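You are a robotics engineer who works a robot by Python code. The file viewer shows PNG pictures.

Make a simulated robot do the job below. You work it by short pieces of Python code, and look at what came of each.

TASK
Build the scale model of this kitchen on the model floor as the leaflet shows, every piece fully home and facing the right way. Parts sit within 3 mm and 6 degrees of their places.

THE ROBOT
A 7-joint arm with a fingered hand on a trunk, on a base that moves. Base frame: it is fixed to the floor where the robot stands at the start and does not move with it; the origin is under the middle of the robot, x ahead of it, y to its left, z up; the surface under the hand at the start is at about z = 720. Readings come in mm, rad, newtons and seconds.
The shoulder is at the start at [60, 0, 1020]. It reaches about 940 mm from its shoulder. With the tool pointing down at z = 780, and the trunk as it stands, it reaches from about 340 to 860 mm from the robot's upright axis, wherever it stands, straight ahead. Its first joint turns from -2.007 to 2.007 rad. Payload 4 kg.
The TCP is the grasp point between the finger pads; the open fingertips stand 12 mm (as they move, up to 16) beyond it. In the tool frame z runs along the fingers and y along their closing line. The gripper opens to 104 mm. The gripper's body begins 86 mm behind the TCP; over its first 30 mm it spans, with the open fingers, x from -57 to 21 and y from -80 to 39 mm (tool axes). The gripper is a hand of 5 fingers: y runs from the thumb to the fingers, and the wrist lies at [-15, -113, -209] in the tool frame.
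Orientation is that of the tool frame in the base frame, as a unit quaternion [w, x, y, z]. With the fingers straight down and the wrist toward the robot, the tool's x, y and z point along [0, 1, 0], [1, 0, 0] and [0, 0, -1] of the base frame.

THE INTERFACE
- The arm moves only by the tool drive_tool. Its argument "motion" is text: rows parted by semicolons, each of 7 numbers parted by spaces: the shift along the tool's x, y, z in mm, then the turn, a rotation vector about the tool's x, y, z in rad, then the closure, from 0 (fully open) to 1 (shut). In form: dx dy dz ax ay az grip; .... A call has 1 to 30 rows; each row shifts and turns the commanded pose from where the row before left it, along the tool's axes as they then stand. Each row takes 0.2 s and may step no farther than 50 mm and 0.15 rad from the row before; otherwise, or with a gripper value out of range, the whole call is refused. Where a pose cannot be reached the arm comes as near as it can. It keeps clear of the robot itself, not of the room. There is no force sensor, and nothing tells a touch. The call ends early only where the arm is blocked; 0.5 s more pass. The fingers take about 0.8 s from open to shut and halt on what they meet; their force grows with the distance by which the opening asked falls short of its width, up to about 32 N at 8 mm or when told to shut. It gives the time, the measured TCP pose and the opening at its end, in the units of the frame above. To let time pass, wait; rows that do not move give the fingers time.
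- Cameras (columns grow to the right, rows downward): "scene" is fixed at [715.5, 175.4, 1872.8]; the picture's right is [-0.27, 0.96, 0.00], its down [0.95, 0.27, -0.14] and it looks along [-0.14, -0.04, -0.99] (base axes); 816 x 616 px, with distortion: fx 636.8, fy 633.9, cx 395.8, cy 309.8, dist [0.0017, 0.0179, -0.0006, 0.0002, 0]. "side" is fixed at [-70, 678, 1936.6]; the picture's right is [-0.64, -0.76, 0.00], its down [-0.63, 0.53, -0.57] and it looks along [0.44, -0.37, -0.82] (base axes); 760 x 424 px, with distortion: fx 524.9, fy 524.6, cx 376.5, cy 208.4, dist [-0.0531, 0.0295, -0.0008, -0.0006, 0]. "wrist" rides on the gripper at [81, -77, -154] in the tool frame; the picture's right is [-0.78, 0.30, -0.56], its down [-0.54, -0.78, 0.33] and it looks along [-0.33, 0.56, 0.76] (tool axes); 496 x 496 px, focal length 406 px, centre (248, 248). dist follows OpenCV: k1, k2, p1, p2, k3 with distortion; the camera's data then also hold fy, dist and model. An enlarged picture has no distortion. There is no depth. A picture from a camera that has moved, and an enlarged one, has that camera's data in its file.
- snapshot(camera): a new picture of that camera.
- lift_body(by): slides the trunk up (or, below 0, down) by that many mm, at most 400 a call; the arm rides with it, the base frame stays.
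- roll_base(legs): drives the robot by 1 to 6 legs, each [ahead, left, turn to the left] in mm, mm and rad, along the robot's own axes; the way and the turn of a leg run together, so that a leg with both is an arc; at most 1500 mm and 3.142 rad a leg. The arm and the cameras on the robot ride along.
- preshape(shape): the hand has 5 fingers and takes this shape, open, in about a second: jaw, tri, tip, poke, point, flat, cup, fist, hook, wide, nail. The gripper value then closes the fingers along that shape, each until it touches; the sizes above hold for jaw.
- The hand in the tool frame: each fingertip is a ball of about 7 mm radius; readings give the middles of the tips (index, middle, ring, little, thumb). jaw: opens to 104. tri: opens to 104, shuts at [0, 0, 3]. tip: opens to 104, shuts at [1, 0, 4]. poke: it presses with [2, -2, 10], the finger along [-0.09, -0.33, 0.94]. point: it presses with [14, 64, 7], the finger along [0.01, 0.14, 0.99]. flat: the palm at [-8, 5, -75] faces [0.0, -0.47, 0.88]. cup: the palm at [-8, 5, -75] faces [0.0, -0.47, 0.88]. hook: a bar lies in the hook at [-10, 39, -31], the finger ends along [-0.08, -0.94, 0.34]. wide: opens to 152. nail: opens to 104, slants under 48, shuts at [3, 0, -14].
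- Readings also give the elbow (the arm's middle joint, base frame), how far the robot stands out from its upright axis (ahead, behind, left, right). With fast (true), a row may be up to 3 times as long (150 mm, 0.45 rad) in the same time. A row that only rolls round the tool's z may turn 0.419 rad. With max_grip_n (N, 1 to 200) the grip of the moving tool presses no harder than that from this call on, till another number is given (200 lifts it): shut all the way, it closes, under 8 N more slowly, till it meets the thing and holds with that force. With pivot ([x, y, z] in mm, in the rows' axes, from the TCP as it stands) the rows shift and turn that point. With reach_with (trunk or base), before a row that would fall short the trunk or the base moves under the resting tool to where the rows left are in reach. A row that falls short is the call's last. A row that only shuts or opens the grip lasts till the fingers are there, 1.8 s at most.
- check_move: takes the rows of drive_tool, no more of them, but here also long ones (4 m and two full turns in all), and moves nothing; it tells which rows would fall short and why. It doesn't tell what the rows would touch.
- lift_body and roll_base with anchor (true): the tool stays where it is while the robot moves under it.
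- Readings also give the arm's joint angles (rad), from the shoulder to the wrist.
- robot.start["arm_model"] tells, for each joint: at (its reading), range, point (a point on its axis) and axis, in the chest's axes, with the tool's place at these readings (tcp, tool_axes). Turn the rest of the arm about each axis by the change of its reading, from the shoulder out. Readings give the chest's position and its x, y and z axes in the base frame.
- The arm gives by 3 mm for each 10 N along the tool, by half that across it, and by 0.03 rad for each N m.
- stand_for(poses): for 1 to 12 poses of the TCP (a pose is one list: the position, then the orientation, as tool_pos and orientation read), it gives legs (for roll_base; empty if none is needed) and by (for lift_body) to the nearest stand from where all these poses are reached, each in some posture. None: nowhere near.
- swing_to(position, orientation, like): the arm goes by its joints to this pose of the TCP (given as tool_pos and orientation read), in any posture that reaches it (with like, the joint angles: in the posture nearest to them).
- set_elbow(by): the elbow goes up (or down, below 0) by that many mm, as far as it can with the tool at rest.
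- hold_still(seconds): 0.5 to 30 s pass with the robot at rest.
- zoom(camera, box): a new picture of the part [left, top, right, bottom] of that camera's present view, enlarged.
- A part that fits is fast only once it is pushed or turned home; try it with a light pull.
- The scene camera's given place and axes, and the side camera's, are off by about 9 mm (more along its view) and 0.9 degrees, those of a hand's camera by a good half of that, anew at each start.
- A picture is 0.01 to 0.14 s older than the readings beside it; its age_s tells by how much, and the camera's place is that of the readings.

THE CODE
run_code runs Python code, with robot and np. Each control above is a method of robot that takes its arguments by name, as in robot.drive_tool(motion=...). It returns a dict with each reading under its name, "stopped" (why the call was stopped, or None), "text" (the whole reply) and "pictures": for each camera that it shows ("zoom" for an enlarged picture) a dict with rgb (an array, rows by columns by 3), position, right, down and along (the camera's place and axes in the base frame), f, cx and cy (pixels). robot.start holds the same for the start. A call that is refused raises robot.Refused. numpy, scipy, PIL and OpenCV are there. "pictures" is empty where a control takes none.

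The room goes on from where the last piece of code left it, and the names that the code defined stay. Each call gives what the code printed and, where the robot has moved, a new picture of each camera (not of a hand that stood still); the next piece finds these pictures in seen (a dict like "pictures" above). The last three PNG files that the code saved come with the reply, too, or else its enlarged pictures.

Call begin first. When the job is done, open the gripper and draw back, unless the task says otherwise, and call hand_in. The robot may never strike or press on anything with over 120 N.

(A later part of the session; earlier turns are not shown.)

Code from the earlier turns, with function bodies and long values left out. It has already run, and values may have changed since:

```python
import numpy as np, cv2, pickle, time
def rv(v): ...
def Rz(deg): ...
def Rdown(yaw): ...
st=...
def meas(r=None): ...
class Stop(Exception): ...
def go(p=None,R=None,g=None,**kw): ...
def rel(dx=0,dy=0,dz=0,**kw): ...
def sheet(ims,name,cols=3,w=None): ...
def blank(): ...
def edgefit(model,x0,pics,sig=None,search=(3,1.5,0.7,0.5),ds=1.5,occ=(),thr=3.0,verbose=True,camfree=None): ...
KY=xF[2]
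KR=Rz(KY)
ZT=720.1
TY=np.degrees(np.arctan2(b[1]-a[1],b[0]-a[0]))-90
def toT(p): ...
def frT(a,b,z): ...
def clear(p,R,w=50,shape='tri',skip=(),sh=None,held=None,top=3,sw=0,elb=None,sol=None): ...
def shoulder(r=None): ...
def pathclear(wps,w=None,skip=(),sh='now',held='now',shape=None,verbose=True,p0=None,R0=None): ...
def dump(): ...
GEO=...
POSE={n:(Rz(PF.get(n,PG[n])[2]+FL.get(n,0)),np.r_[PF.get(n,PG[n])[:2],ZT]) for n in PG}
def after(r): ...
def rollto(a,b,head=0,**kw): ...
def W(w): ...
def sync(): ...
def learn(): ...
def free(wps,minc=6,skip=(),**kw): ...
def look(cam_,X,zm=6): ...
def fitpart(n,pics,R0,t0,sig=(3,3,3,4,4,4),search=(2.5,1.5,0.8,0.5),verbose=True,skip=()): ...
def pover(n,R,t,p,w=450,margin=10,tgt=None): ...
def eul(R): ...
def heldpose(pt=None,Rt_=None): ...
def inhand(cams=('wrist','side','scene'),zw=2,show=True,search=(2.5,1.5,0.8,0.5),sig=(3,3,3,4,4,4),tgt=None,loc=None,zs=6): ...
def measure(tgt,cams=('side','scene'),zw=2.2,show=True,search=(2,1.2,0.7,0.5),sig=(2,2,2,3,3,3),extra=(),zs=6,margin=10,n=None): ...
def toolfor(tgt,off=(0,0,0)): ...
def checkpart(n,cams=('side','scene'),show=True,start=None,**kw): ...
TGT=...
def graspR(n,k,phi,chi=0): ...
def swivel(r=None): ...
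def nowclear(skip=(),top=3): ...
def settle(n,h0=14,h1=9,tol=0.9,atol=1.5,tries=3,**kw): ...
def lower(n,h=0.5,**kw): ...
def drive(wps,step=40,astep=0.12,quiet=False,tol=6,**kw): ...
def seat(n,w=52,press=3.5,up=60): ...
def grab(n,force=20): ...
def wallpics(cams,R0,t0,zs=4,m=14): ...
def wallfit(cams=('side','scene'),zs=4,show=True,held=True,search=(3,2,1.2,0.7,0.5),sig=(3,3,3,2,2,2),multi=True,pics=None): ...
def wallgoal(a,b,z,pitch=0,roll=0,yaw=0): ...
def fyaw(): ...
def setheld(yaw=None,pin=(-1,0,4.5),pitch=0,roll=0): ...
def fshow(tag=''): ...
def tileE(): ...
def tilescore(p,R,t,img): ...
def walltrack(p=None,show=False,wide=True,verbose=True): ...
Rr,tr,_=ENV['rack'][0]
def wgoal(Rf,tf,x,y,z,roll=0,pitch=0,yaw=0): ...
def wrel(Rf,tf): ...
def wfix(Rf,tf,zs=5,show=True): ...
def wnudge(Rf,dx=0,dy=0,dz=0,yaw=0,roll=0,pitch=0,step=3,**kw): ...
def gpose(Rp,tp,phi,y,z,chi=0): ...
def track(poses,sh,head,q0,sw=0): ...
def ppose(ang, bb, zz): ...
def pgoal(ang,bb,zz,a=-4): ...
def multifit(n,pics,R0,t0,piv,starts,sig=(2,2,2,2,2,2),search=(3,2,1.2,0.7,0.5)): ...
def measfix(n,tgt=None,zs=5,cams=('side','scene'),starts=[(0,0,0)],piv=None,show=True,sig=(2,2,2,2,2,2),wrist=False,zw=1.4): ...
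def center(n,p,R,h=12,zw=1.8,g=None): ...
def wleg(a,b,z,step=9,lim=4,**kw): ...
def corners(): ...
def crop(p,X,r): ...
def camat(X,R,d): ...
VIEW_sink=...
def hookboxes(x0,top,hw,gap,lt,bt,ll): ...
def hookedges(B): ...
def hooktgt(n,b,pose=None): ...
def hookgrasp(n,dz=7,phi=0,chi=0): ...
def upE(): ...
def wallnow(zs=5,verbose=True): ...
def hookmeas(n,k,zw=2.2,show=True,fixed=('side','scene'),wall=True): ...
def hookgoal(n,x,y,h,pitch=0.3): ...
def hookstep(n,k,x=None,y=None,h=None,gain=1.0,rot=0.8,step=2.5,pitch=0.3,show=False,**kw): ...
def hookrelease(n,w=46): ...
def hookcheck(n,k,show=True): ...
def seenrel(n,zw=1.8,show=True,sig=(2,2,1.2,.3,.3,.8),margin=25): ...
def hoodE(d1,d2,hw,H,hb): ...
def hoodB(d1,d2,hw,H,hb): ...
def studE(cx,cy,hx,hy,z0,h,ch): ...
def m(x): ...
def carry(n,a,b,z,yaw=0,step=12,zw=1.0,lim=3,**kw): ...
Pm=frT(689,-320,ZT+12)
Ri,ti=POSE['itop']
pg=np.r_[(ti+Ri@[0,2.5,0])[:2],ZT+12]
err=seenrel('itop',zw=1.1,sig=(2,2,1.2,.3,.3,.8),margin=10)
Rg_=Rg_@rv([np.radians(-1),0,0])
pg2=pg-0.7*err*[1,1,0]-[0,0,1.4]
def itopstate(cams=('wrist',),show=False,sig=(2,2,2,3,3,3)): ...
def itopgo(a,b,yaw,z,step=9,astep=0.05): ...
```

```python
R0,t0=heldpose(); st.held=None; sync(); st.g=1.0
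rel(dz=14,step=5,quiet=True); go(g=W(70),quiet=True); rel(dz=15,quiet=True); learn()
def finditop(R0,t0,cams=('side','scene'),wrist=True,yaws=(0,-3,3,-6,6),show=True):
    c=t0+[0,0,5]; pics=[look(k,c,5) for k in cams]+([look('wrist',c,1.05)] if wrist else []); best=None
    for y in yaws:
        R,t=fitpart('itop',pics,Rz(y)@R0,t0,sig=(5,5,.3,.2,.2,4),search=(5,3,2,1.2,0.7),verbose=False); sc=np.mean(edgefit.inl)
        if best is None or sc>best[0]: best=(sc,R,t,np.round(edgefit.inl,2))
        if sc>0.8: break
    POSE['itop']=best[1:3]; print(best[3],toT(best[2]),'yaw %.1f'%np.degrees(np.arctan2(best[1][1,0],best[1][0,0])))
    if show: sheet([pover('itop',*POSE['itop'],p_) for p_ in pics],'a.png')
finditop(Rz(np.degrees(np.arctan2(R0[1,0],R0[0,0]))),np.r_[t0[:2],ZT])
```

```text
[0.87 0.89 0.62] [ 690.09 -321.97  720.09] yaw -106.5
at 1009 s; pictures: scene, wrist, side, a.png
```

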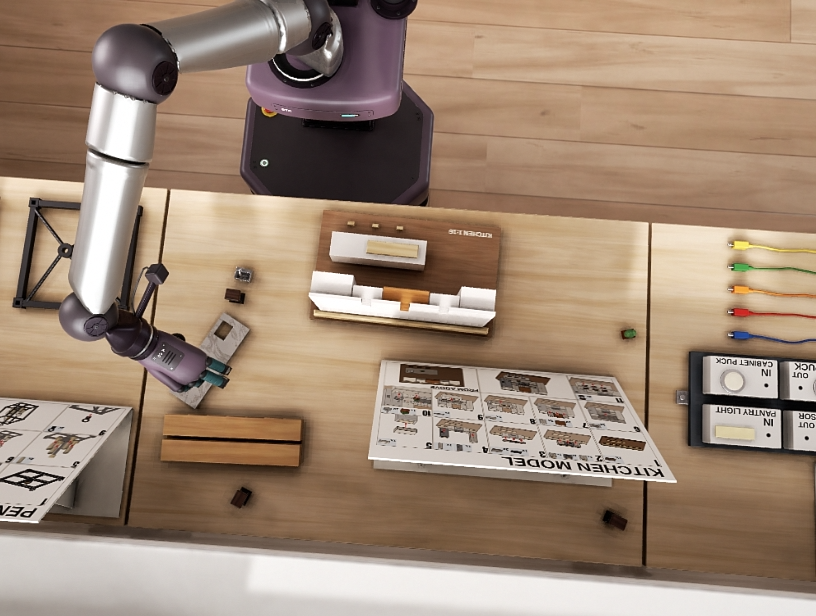

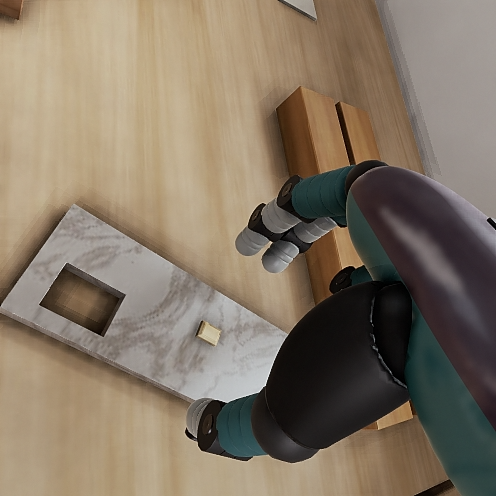

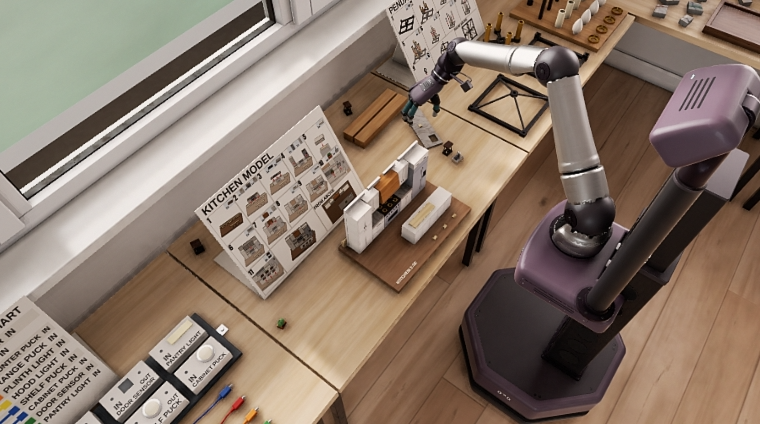

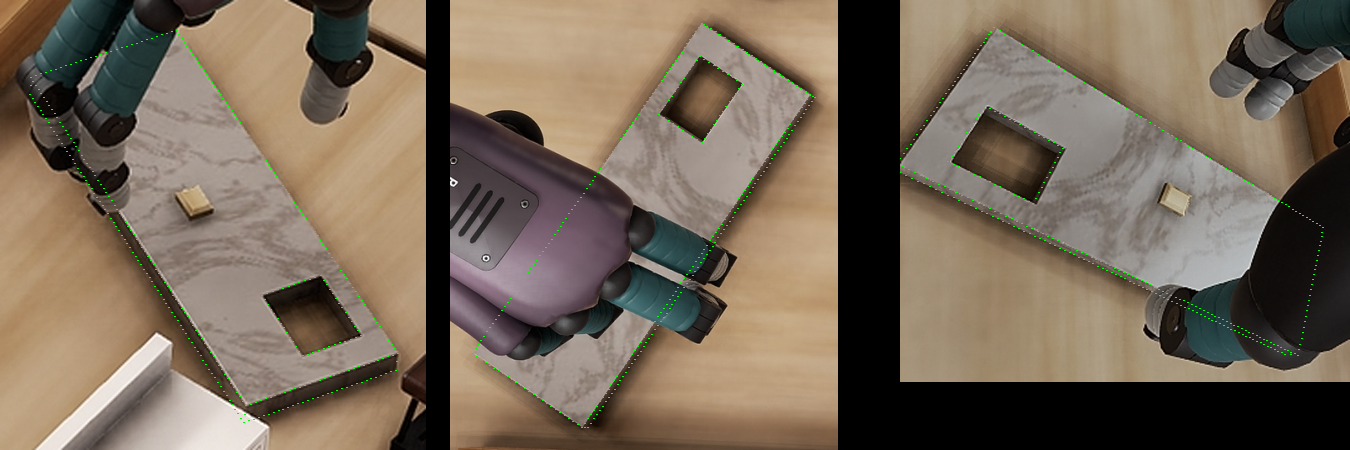

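```python
def itoppinch(k,along,force=10,press=1.6,h=14):
    Ri,ti=POSE['itop']; Rg_=graspR('itop',k,0)@rv([np.radians(-1),0,0]); pg=np.r_[(ti+Ri@[0,along,0])[:2],ZT+12]
    free([(pg+[0,0,h+12],Rg_,W(70)),(pg+[0,0,h],Rg_,W(70))],minc=1,step=20,quiet=True)
    err=seenrel('itop',zw=1.05,show=False)
    go(pg-0.7*err*[1,1,0]-[0,0,press],Rg_,g=W(67),step=5); grab('itop',force)
itoppinch(180,38)
rel(dz=1.5,quiet=True)
st.held=(st.held[0],st.held[1],st.held[2])
wps=[toolfor((Rz(y),frT(a_,-322,ZT+0.3)))+(1.0,) for y,a_ in[(-96,691),(-86,693),(-76,695)]]
pathclear(wps,skip=('table',)); drive(wps,step=8,astep=0.05); itopstate(show=True)
```

```text
clear [(11.4, 'itop/hand'), (14.8, 'table/hand'), (24.7, 'rack/hand')]
fit [-0.5  -0.13 -0.7  -0.05  0.09 -0.1 ] sd [0.1  0.17 0.4  0.26 0.25 0.13] inl wr:120/126
hand error relative to part [ 1.75 -0.6   0.78] part yaw diff -0.1
 t=1012 pos [ 778.8 -177.6  731. ] err [ 0.61 -0.26  0.5 ] aerr [-0.31 -0.04  0.32] yaw 73.8 w 65.9 q [ 0.56  1.03  0.27  0.99  0.48  1.13 -1.7 ] 
grip w 55.4 [[8.2, 34.7, 4.5], [-10.0, 32.9, 3.7], [0.1, -36.4, 3.4]]
clear [(8.6, 'rack/held'), (21.5, 'stool1/held'), (65.8, 'sink/held')]
 t=1016 pos [ 784.5 -159.3  733.9] err [ 0.41 -2.18  2.48] aerr [-0.16  0.14  0.05] yaw 104.4 w 51.9 q [ 0.45  1.26  0.3   0.51  0.32  1.62 -1.95] 
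fit [-1.06 -0.49 -0.96  0.22 -0.16 -2.63] sd [0.14 0.28 0.64 0.49 0.32 0.13] inl wr:117/122
in hand: shift [ 1.14 -0.2   0.96] turn [-0.18 -0.24  2.63]
   top face below fingertip middles by [0.2, 0.6] tilt [ 0.1 -0.1 -0. ] w 51.9 zb 0.0
at 1016 s; pictures: scene, wrist, side, a.png
```

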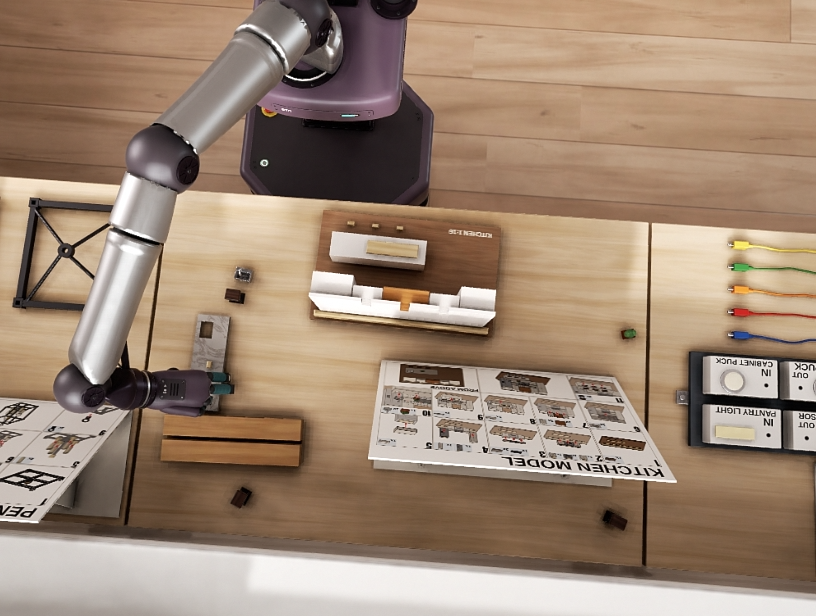

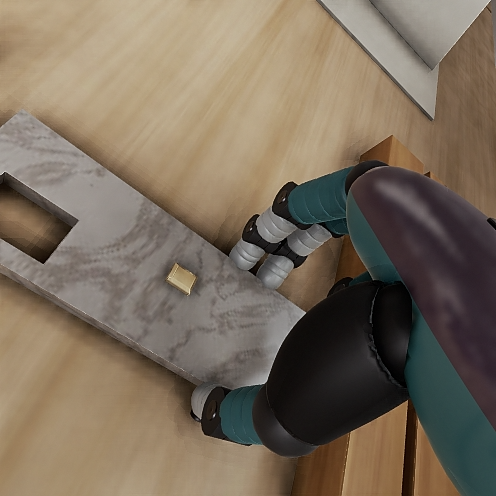

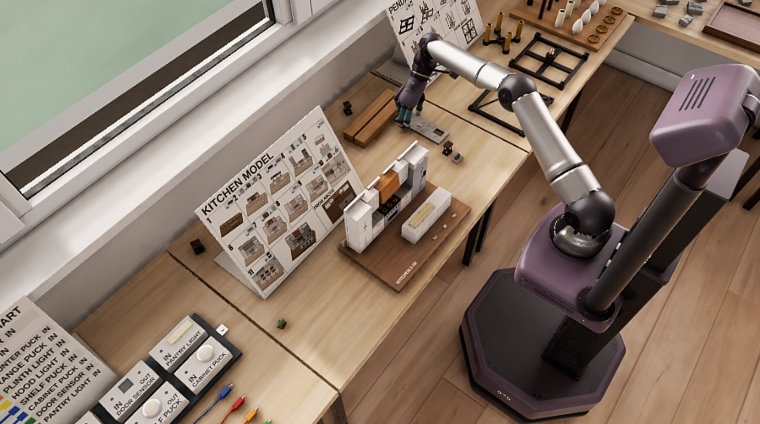

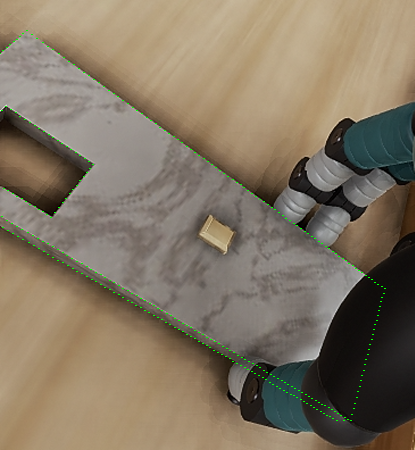

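```python
Ri,ti=heldpose(); yaw_i=np.degrees(np.arctan2(Ri[1,0],Ri[0,0])); POSE['itop']=(Rz(yaw_i),np.r_[ti[:2],ZT]); st.held=None
go(g=W(66),quiet=True); Ri,ti=POSE['itop']
Rg_=graspR('itop',180,0)@rv([np.radians(-1),0,0]); pg=np.r_[(ti+Ri@[0,38,0])[:2],ZT+9.3]
go(pg,Rg_,step=3); grab('itop',10)
e_=(ti+Ri@[0,85.5,0]-tr)@Rr; print('end in rack frame',e_,'yaw',yaw_i)
def ramp(ang,shift):
    R=Ri@rv([np.radians(ang),0,0]); t=ti+Ri@[0,-85.5+shift,0]-R@[0,-85.5,0]; return R,t
sh_=-39.5-e_[0]+16+3
wps=[toolfor(ramp(4,0))+(1.0,6),toolfor(ramp(8.5,0))+(1.0,6),toolfor(ramp(13.3,0))+(1.0,6),toolfor(ramp(13.3,sh_))+(1.0,9),toolfor(ramp(11.2,sh_))+(1.0,4)]
print(sh_); pathclear(wps[:4],skip=('table',)); 
drive(wps,astep=0.05); itopstate(show=True)
```

```text
t=1019 pos [ 783.8 -159.5  731.4] err [-0.57  1.62  2.  ] aerr [-0.09  0.12  0.41] yaw 101.8 w 66.5 q [ 0.46  1.25  0.3   0.55  0.34  1.59 -1.93] 
grip w 59.3 [[8.8, 36.2, 4.1], [-8.5, 33.8, 4.2], [-0.4, -38.6, 2.1]]
end in rack frame [-49.27 -61.95   0.  ] yaw -78.58892283529221
28.77246784643804
clear [(6.5, 'rack/held'), (25.4, 'stool1/held'), (69.6, 'sink/held')]
Traceback (most recent call last):
  File "code199", line 11, in <module>
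    drive(wps,astep=0.05); itopstate(show=True)
    ~~~~~^^^^^^^^^^^^^^^^
Stop: part lost, w=52.4
at 1023 s; pictures: scene, wrist, side
```

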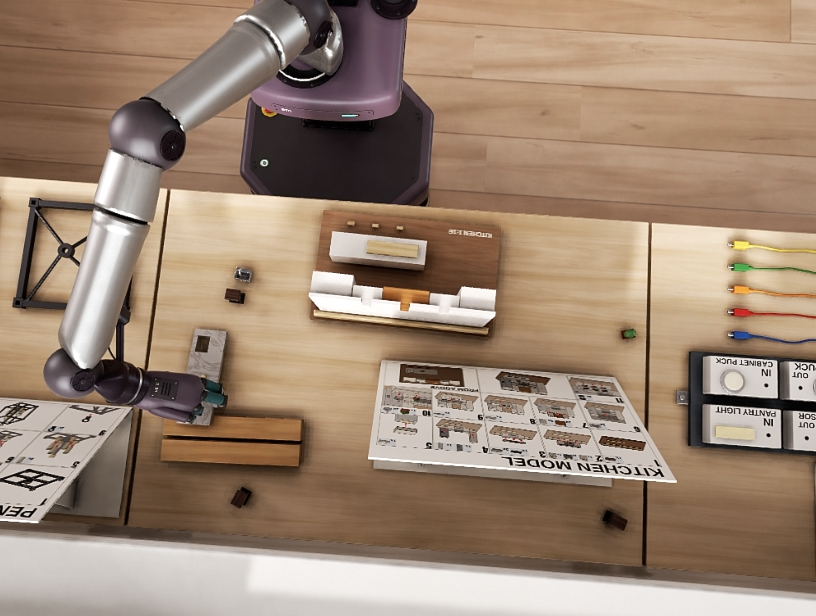

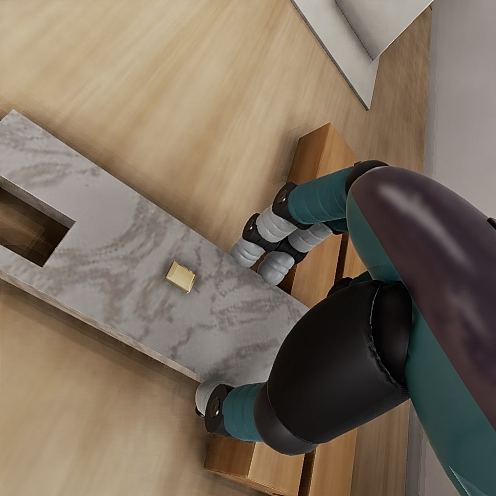

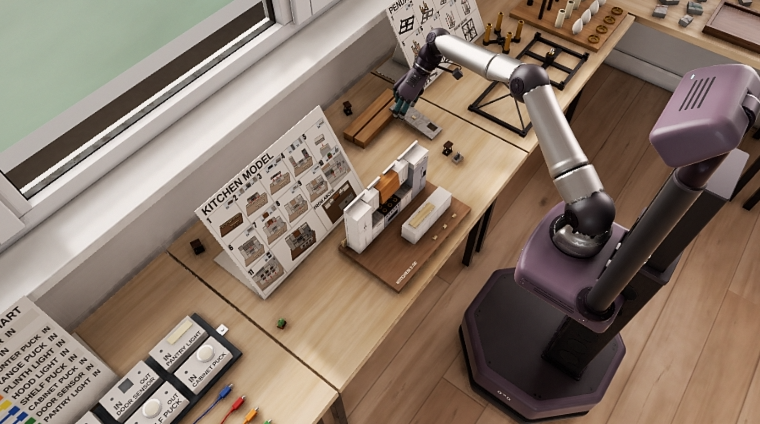

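```python
itopstate(); Rr_,tr_=heldpose()
go(g=W(70),quiet=True); st.held=None; go(st.p-st.R[:,2]*35,step=10,quiet=True); learn()
free([(frT(700,-320,850),Rdown(60),st.g),(frT(680,-320,850),Rdown(-10),st.g),(frT(690,-320,830),Rdown(-75),st.g)],minc=10); print(swivel())
c=tr_+Rr_@[0,0,4]; pics=[look('side',c,5),look('scene',c,5)]
R_,t_=fitpart('itop',pics,Rr_,tr_,sig=(3,3,2,2,2,3),search=(3,2,1.2,0.7,0.5)); POSE['itop']=(R_,t_); print(toT(t_),eul(Rz(-yaw_i)@R_))
sheet([pover('itop',R_,t_,p_) for p_ in pics],'a.png')
```

```text
fit [-0.71 -0.84  0.09 -0.11  0.01 -0.31] sd [0.08 0.27 0.58 0.48 0.3  0.16] inl wr:109/118
in hand: shift [ 0.84 -0.68 -0.26] turn [0.17 0.03 0.28]
   top face below fingertip middles by [0.7, 1.5] tilt [  2.3 -10.9  -0. ] w 52.4 zb 17.3
clear [(31.8, 'itop/hand'), (44.1, 'rack/hand'), (60.4, 'table/hand'), (96.1, 'stool1/hand')]
 t=1032 pos [ 742.7 -164.4  830.8] err [0.23 0.64 0.8 ] aerr [-0.13  0.1   0.29] yaw -74.7 w 70.8 q [-0.53  0.94 -1.06  1.26  0.17  1.1   1.25] 
-0.809868578024926
fit [ 0.46 -1.36 -1.27  0.61  0.04  0.08] sd [0.07 0.09 0.15 0.19 0.14 0.1 ] inl si:271/294 sc:75/81
[ 720.95 -326.98  736.39] [11.24  0.54 -0.04]
at 1032 s; pictures: scene, wrist, side, a.png
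```

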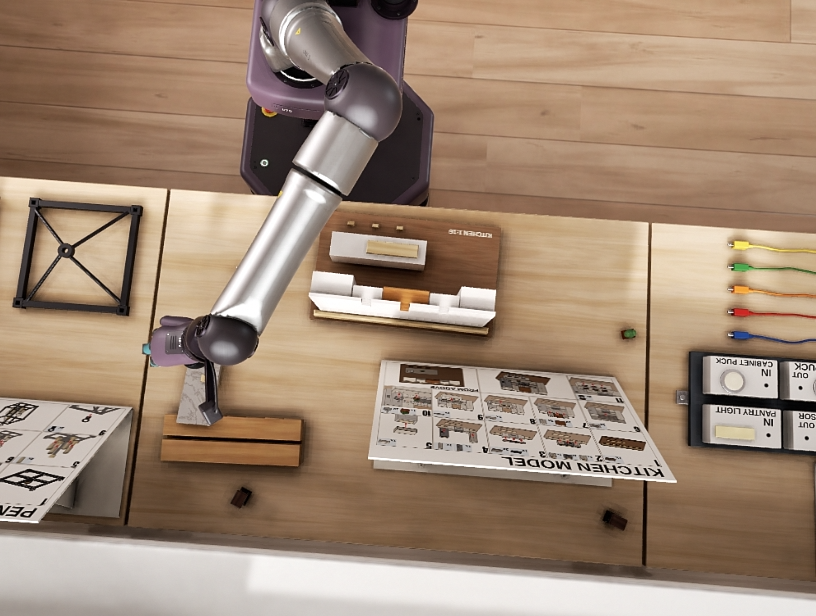

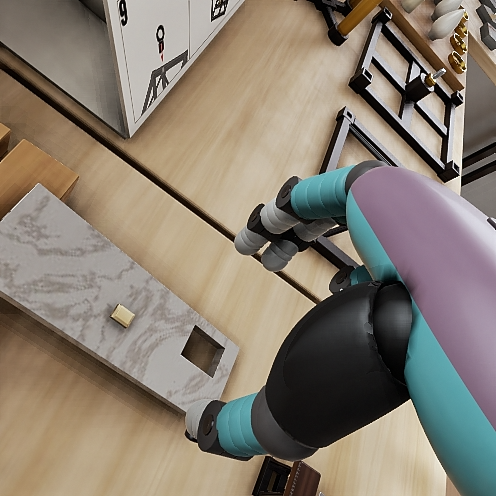

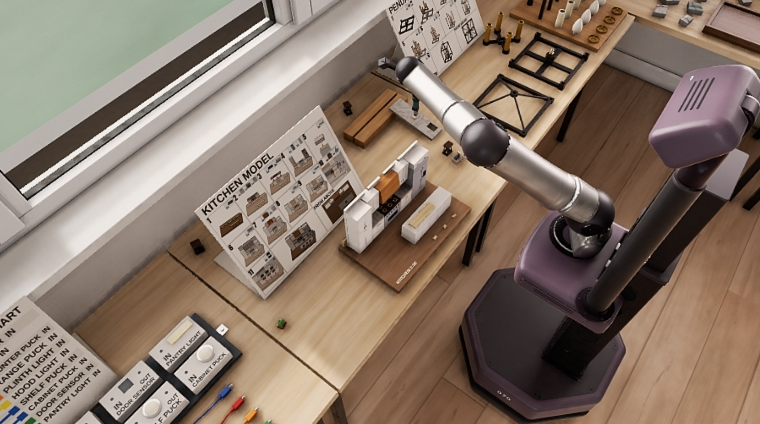

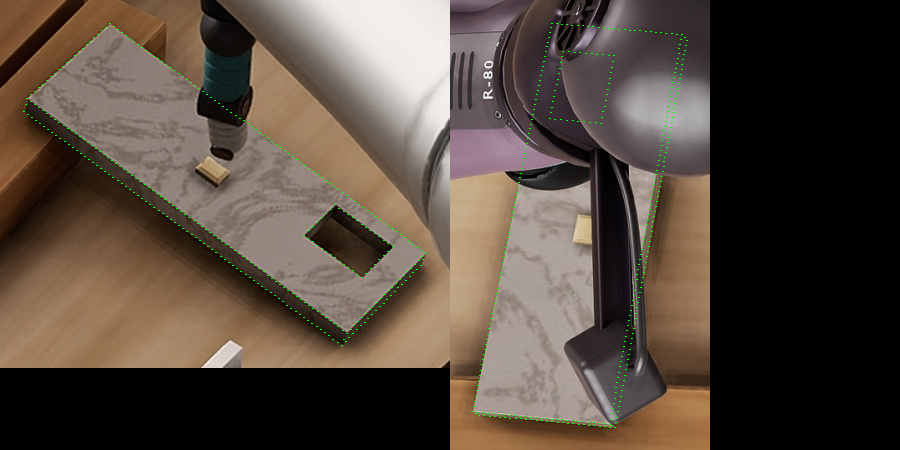

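```python
p_,R_,n_=st.p,st.R,st.n; after(robot.set_elbow(by=50.0)); st.p,st.R,st.n=p_,R_,n_; print(swivel())
Ri,ti=POSE['itop']; Rg_=Ri@Rdown(0)@rv([np.radians(-0.7),0,0]); pg=ti+Ri@[0,2.5,4.3]-Rg_@[0,0,3.8]
free([(pg-Rg_[:,2]*45,Rg_,W(72)),(pg-Rg_[:,2]*18,Rg_,W(72))],minc=3,step=15); print(nowclear(),swivel())
err=seenrel('itop',zw=1.05,sig=(2,2,1.5,.5,.5,.8),margin=10)
```

```text
-0.4502870480684852
clear [(12.4, 'itop/hand'), (29.8, 'table/hand'), (58.2, 'rack/hand')]
 t=1035 pos [ 772.  -166.5  761.5] err [ 0.39 -0.75 -0.98] aerr [-0.1   0.28  0.23] yaw -78.5 w 71.5 q [-0.35  0.88 -0.66  1.35 -0.2   0.83  1.72] 
[(11.2, 'itop/hand'), (28.9, 'table/hand'), (57.7, 'rack/hand')] -0.49460522079349356
fit [-0.51  0.92  1.55  0.23 -0.31  0.18] sd [0.18 0.2  0.57 0.4  0.27 0.14] inl wr:155/160
hand error relative to part [-0.44 -0.53 -0.92] part yaw diff 0.2
at 1035 s; pictures: scene, wrist, side, a.png
```

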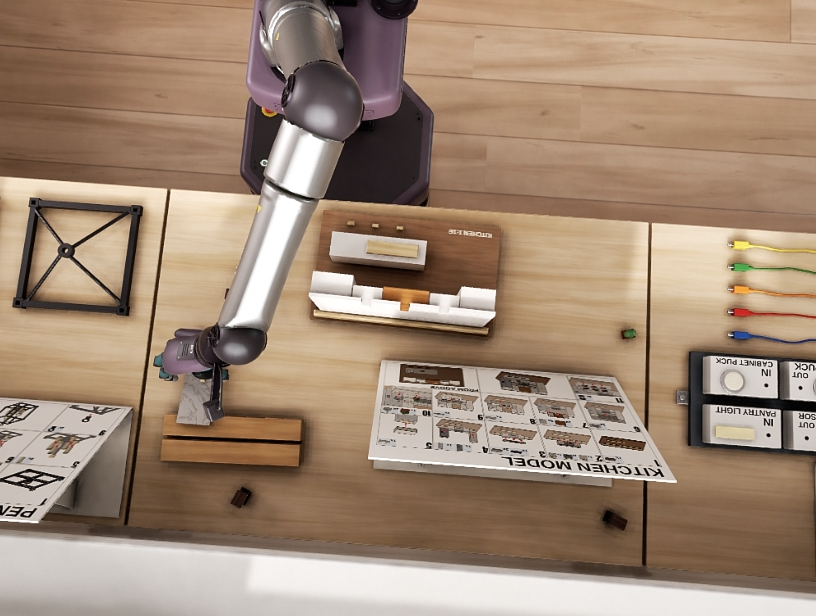

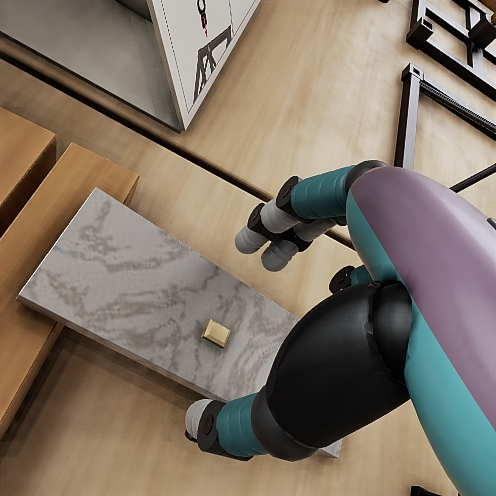

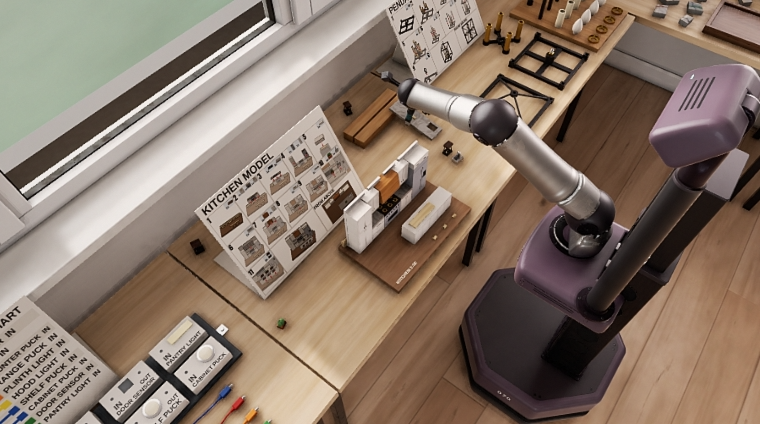

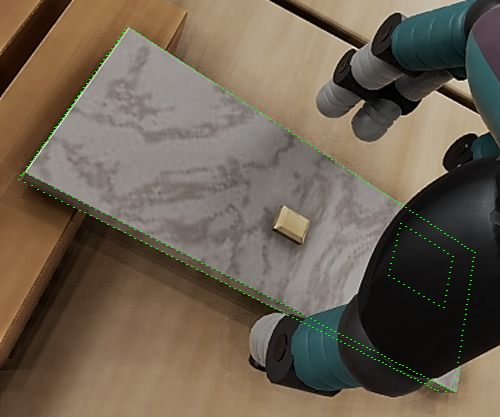

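```python
def grab(n,force=20):
    st.w0=0; go(g=1.0,max_grip_n=force,quiet=True); st.r=robot.hold_still(seconds=0.6); st.w0=st.r['gripper_width']
    pt,Rt_=meas(); R,t=POSE[n]; st.held=(n,Rt_.T@R,Rt_.T@(t-pt)); print('grip w',st.r['gripper_width'],np.array(st.r['fingertips'])[[0,1,4]].tolist())
go(pg-0.5*err,Rg_,g=W(68),step=5,quiet=True); grab('itop',10)
rel(dz=6,step=3,quiet=True); learn(); itopstate()
go(st.p+frT(-32,3,0),step=8,quiet=True)
itopgo(689,-320,-78,10); itopgo(689,-320,-35,7); itopgo(689,-320,KY,7); print(np.array(st.r['joint angles']),swivel())
blank()
```

```text
grip w 52.3 [[7.6, 33.0, 3.9], [-9.3, 33.2, 4.6], [0.5, -35.4, 3.4]]
fit [-0.9  -0.22  0.76  0.89 -1.28 -0.18] sd [0.09 0.14 0.27 0.43 0.2  0.15] inl wr:150/153
in hand: shift [-0.66  0.   -0.92] turn [0.57 1.43 0.3 ]
   top face below fingertip middles by [5.9, 4.6] tilt [  3.6 -12.1  -0.1] w 52.3 zb 22.4
clear [(14.9, 'rack/held'), (21.1, 'stool1/held'), (53.8, 'wall/arm')]
fit [-0.21  0.16  0.21 -0.27  0.51  0.45] sd [0.05 0.17 0.34 0.45 0.2  0.09] inl wr:150/153
in hand: shift [-0.22 -0.18 -0.21] turn [-0.17 -0.55 -0.46]
   top face below fingertip middles by [6.0, 4.8] tilt [-0.3  0.8 -0. ] w 52.3 zb 9.7
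clear [(12.1, 'rack/held'), (19.8, 'stool1/held'), (52.0, 'wall/arm')]
fit [ 0.02 -0.05 -0.05  0.31  0.04  0.06] sd [0.13 0.1  0.32 0.41 0.27 0.09] inl wr:150/153
in hand: shift [-0.01  0.03  0.05] turn [ 0.21  0.23 -0.06]
   top face below fingertip middles by [6.0, 4.7] tilt [ 0.1  0.  -0. ] w 52.3 zb 6.2
clear [(20.4, 'rack/held'), (45.7, 'rack/hand'), (53.9, 'stool1/hand'), (62.4, 'stool1/held')]
fit [-0.16  0.37 -0.33  0.2  -0.1  -0.9 ] sd [0.17 0.05 0.32 0.22 0.45 0.1 ] inl wr:151/153
in hand: shift [ 0.42 -0.08  0.31] turn [-0.11  0.15  0.91]
   top face below fingertip middles by [5.7, 4.4] tilt [ 0.1 -0.3  0. ] w 52.3 zb 6.4
[ 0.6   0.69  0.43  1.67 -0.53  0.19  0.16] 0.27248654921137594
at 1049 s; pictures: scene, wrist, side
```

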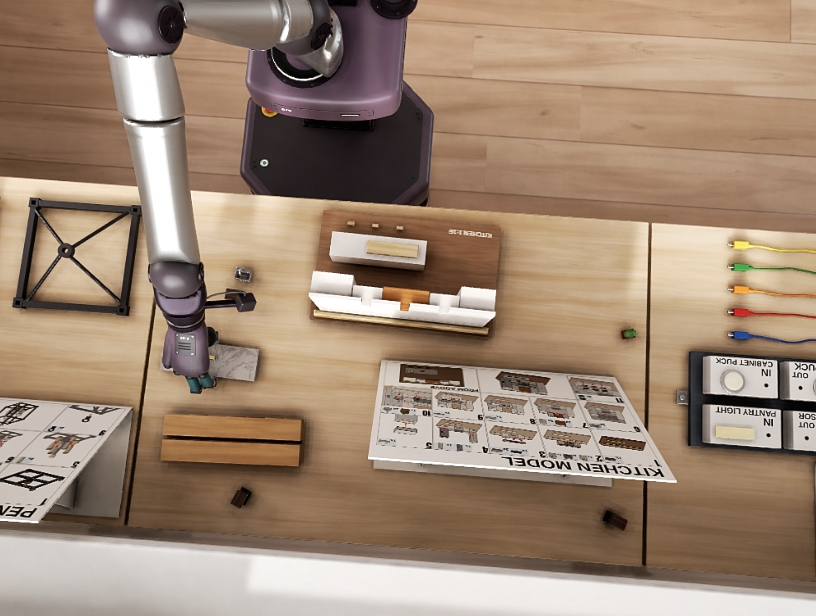

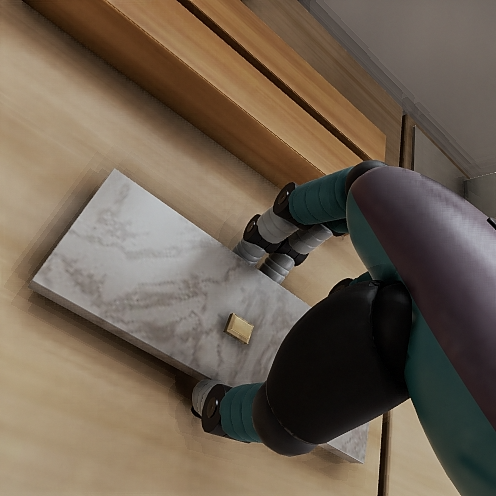

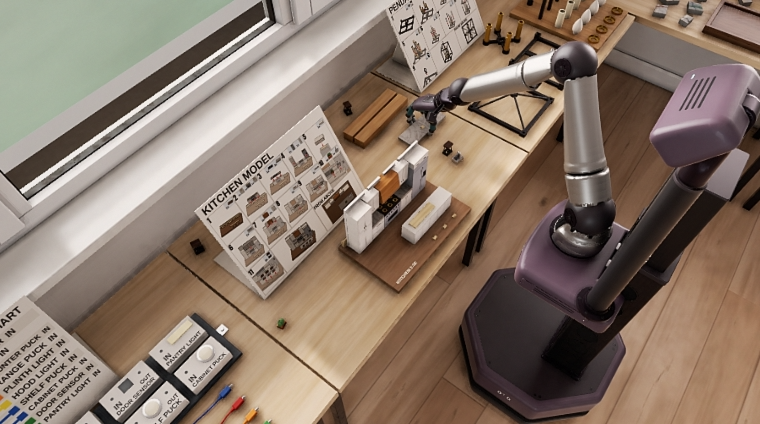

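```python
itopgo(660,-330,KY,88,step=14); itopgo(510,-350,KY,88,step=14)
rollto(5,-120); itopstate()
tT=toT(TGT['itop'][1]); print(tT)
itopgo(tT[0]-6,-170,KY,88,step=12); itopgo(tT[0],tT[1],KY,82,step=12)
measure(TGT['itop'],zw=1.05,zs=5)
```

```text
clear [(49.2, 'rack/hand'), (53.8, 'stool1/hand'), (69.8, 'wall/hand')]
fit [ 0.5  -0.67 -0.06  0.03  0.17  1.48] sd [0.2  0.05 0.44 0.24 0.5  0.1 ] inl wr:135/150
in hand: shift [-0.75  0.34  0.09] turn [ 0.12  0.09 -1.48]
   top face below fingertip middles by [5.6, 4.3] tilt [ 0.   0.4 -0. ] w 52.1 zb 87.2
clear [(46.0, 'stool1/held'), (54.0, 'sink/held'), (61.2, 'stool1/hand'), (103.8, 'wall/hand')]
fit [-0.18  0.37 -0.11 -0.47 -0.37 -0.57] sd [0.17 0.05 0.31 0.22 0.46 0.1 ] inl wr:145/152
in hand: shift [ 0.36 -0.09  0.1 ] turn [-0.27 -0.54  0.57]
   top face below fingertip middles by [5.4, 4.3] tilt [-0.6 -0.   0. ] w 51.9 zb 88.4
base (array([   3.6 , -123.83]), np.float64(-0.20119225783488304)) tcpT [ 453.77 -279.3   816.  ] yawT -2.3
fit [-0.22  0.19  0.12  0.27  0.24 -0.74] sd [0.19 0.06 0.31 0.26 0.52 0.13] inl wr:127/153
in hand: shift [ 0.24 -0.19 -0.13] turn [0.21 0.29 0.74]
   top face below fingertip middles by [5.6, 4.3] tilt [-0.3  0.3  0. ] w 51.9 zb 87.1
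[469.23 -30.91 789.79]
clear [(18.4, 'island/held'), (41.1, 'fridge/hand'), (43.9, 'ofc/hand'), (51.9, 'fridge/held')]
fit [-0.    0.03  0.29 -0.09  0.31  0.44] sd [0.18 0.05 0.4  0.24 0.48 0.1 ] inl wr:147/152
in hand: shift [ 0.02 -0.02 -0.29] turn [ 0.31 -0.03 -0.45]
   top face below fingertip middles by [6.1, 4.5] tilt [ 0.1  0.6 -0. ] w 51.9 zb 85.8
clear [(9.1, 'island/held'), (10.1, 'island/hand'), (19.3, 'fridge/hand'), (25.8, 'ofc/hand')]
fit [ 0.18 -0.18 -0.61  0.07 -0.62  0.44] sd [0.18 0.05 0.34 0.22 0.5  0.1 ] inl wr:144/152
in hand: shift [-0.2   0.17  0.61] turn [-0.64 -0.03 -0.42]
   top face below fingertip middles by [5.1, 4.2] tilt [ 0.2 -0.7  0. ] w 52.6 zb 81.2
locfloor [ 0.03 -0.18  0.19  0.17 -1.8  -1.25] inl 0.62 of 1014 sd [0.08 0.07 0.09]
fit [ 0.13 -0.08 -0.2  -0.14 -1.35  0.02] sd [0.04 0.03 0.12 0.1  0.23 0.04] inl wr:136/152 si:113/130 sc:183/207
itop off (a,b,z) [ 1.83  0.04 11.09] deg [-0.33 -1.89  0.78] tool-cmd [1.03 0.37 0.02]
at 1062 s; pictures: scene, wrist, side, a.png
```

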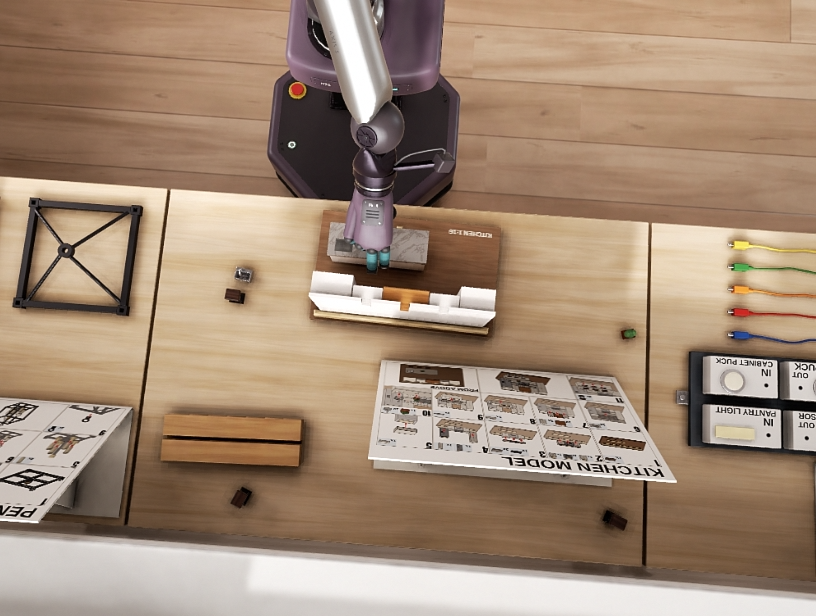

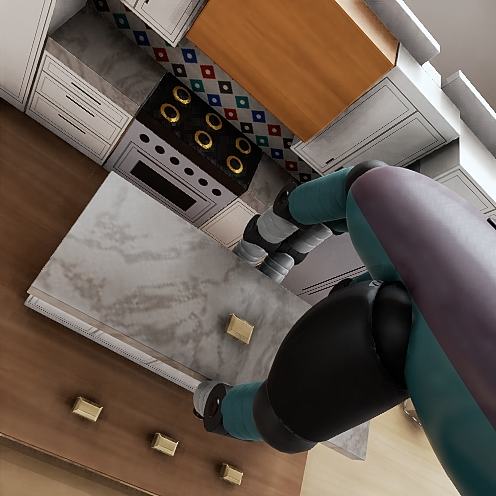

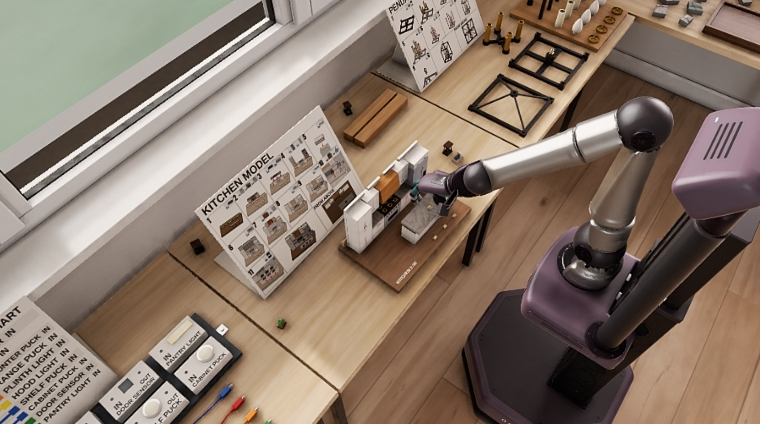

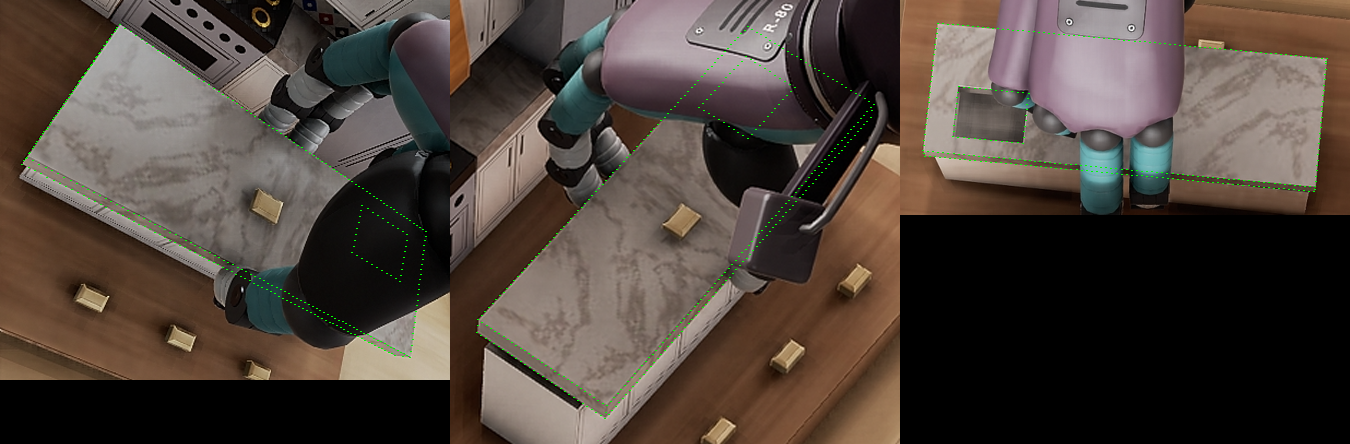

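```python
settle('itop',h1=5.5,zw=1.05,zs=5,atol=0.7,tol=0.7,show=False)
lower('itop',h=0,zw=1.05,zs=5)
```

```text
locfloor [ 0.04 -0.18  0.2   0.17 -1.74 -1.22] inl 0.63 of 1013 sd [0.08 0.07 0.09]
fit [ 0.01 -0.   -0.01 -0.03  0.   -0.  ] sd [0.04 0.03 0.12 0.1  0.24 0.04] inl wr:134/152 si:111/130 sc:177/207
itop off (a,b,z) [ 1.84  0.03 11.08] deg [-0.35 -1.88  0.78] tool-cmd [1.02 0.37 0.02]
w 52.6 [[7.6, 33.0, 3.9], [-7.7, 33.1, 3.6], [0.0, -35.7, 3.2]]
locfloor [-0.82 -0.06 -0.17 -1.09 -0.82  0.53] inl 0.64 of 1007 sd [0.08 0.07 0.08]
fit [-0.02  0.02  0.03  0.05  0.09 -0.02] sd [0.04 0.03 0.12 0.1  0.24 0.03] inl wr:133/152 si:108/131 sc:211/236
itop off (a,b,z) [0.27 0.88 5.62] deg [-0.07  0.04 -0.24] tool-cmd [0.3  0.87 0.08]
w 52.6 [[7.6, 33.0, 3.9], [-7.7, 33.1, 3.6], [0.0, -35.7, 3.2]]
locfloor [ 0.19  1.11  0.37  0.05 -0.96  0.13] inl 0.65 of 1002 sd [0.08 0.07 0.08]
fit [-0.27  0.09  0.29 -0.15 -0.35  0.04] sd [0.04 0.03 0.14 0.12 0.25 0.04] inl wr:134/151 si:115/130 sc:210/239
itop off (a,b,z) [0.57 0.52 5.13] deg [-0.34 -0.31 -0.19] tool-cmd [ 0.82  0.41 -0.67]
locfloor [-0.14  0.55  0.37 -1.22 -0.99  1.19] inl 0.66 of 972 sd [0.07 0.07 0.08]
fit [ 0.15  0.03  0.07 -0.18 -0.02 -0.21] sd [0.04 0.03 0.11 0.1  0.22 0.03] inl wr:129/152 si:117/133 sc:220/238
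itop off (a,b,z) [ 0.42 -0.35  0.65] deg [-0.09 -0.24  0.1 ] tool-cmd [ 0.21 -0.35  0.6 ]
at 1065 s; pictures: scene, wrist, side, a.png
```

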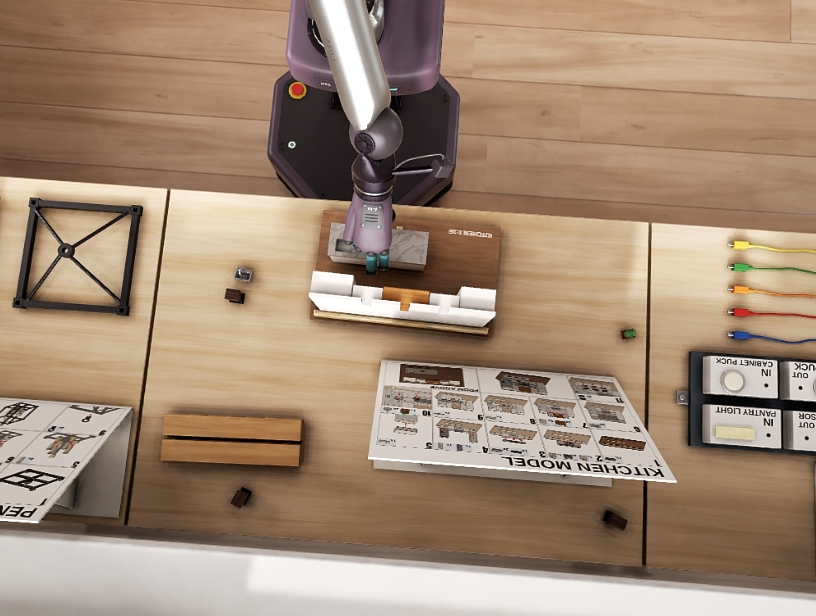

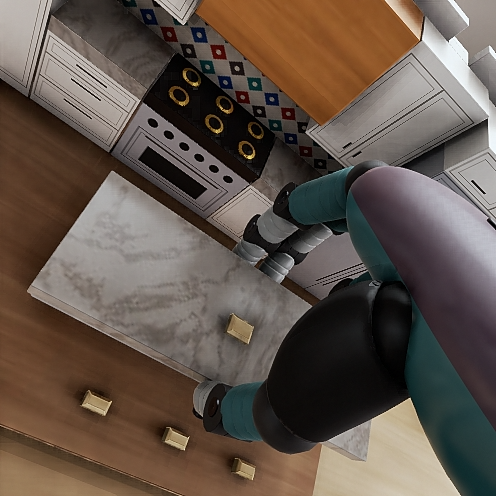

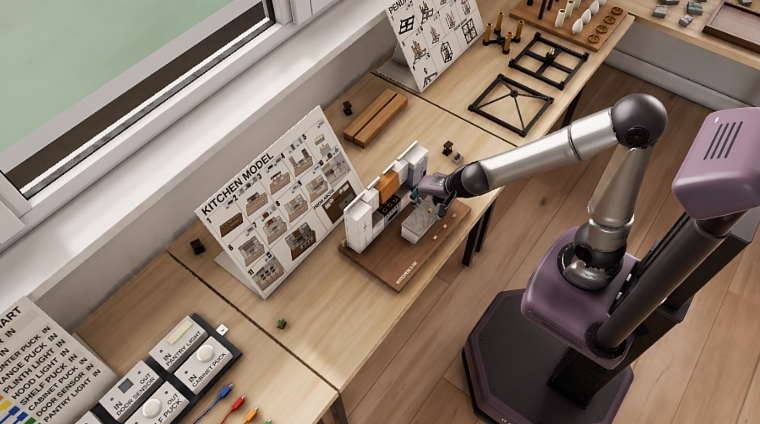

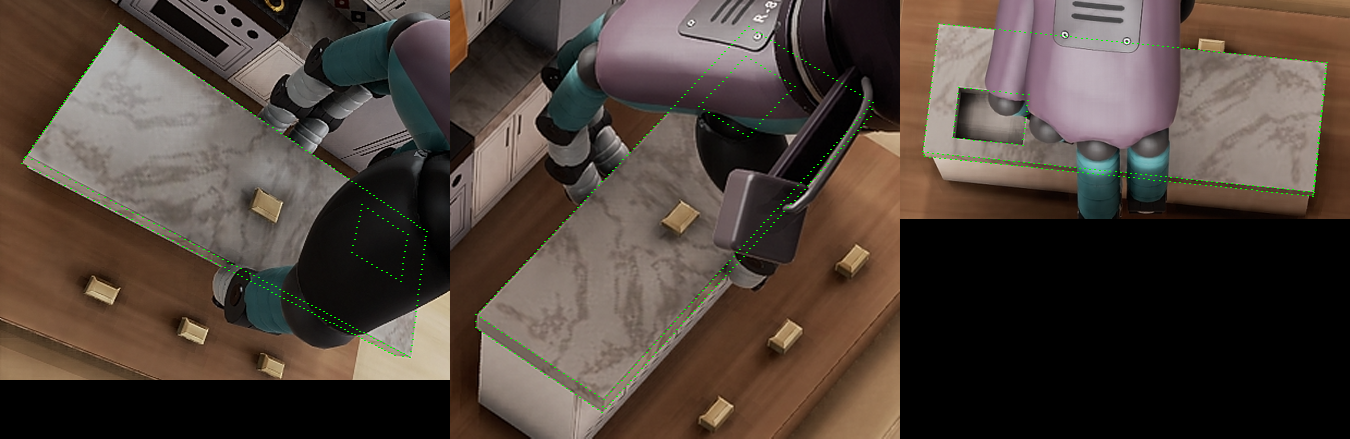

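```python
seat('itop',w=70,press=1.8,up=35)
free([(st.p+KR@[-20,-20,30],st.R,st.g),(frT(470,-280,870),Rdown(TY),W(40))],minc=8,quiet=True)
pics=checkpart('itop',sig=(1.5,1.5,1.5,1,1,1)); dump()
cs=POSE['sink'][1]+[0,0,12]; print(GEO['sink'],GEO['plant'],GEO['stool1'])
SP=[look('side',cs,6),look('scene',cs,6),look('wrist',cs,4)]
Rv=Rdown(TY-35); P_=camat(cs,Rv,230); free([(P_+[0,0,10],Rv,st.g)],minc=15); SP.append(look('wrist',cs,4))
sheet([crop(p_,cs,28) for p_ in SP+VIEW_sink],'b.png')
```

```text
clear [(5.1, 'itop/hand'), (9.8, 'island/hand'), (19.5, 'ct2/hand'), (23.0, 'fridge/hand')]
clear [(23.1, 'ofc/hand'), (23.2, 'fridge/hand'), (27.6, 'itop/hand'), (49.4, 'up1/hand')]
fit [ 0.5  -0.29  0.67 -0.01  0.05  0.05] sd [0.03 0.03 0.07 0.07 0.18 0.03] inl si:273/319 sc:298/320
itop off [ 0.43 -0.37  0.67] deg [0.   0.05 0.05]
itop T [469.65 -31.3  790.46] yaw 10.4 tilt 0.0
[[-10.75, 10.75, -14.7, 14.7, 0, 13], [-9.0, 1.0, -2.0, 2.0, 0, 34]] [[-8.0, 8.0, -12.0, 12.0, 0, 26]] [[-10.0, 10.0, -13.25, 13.25, 0, 42]]
clear [(36.0, 'stool1/hand'), (41.9, 'sink/hand'), (68.3, 'table/hand')]
 t=1073 pos [ 560.6 -182.4  799.7] err [ 0.43 -1.03  0.35] aerr [0.19 0.13 0.06] yaw -22.6 w 41.1 q [ 0.04  0.3  -0.35  2.   -0.24  0.25  0.48]
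at 1073 s; pictures: scene, wrist, side, a.png, b.png
```

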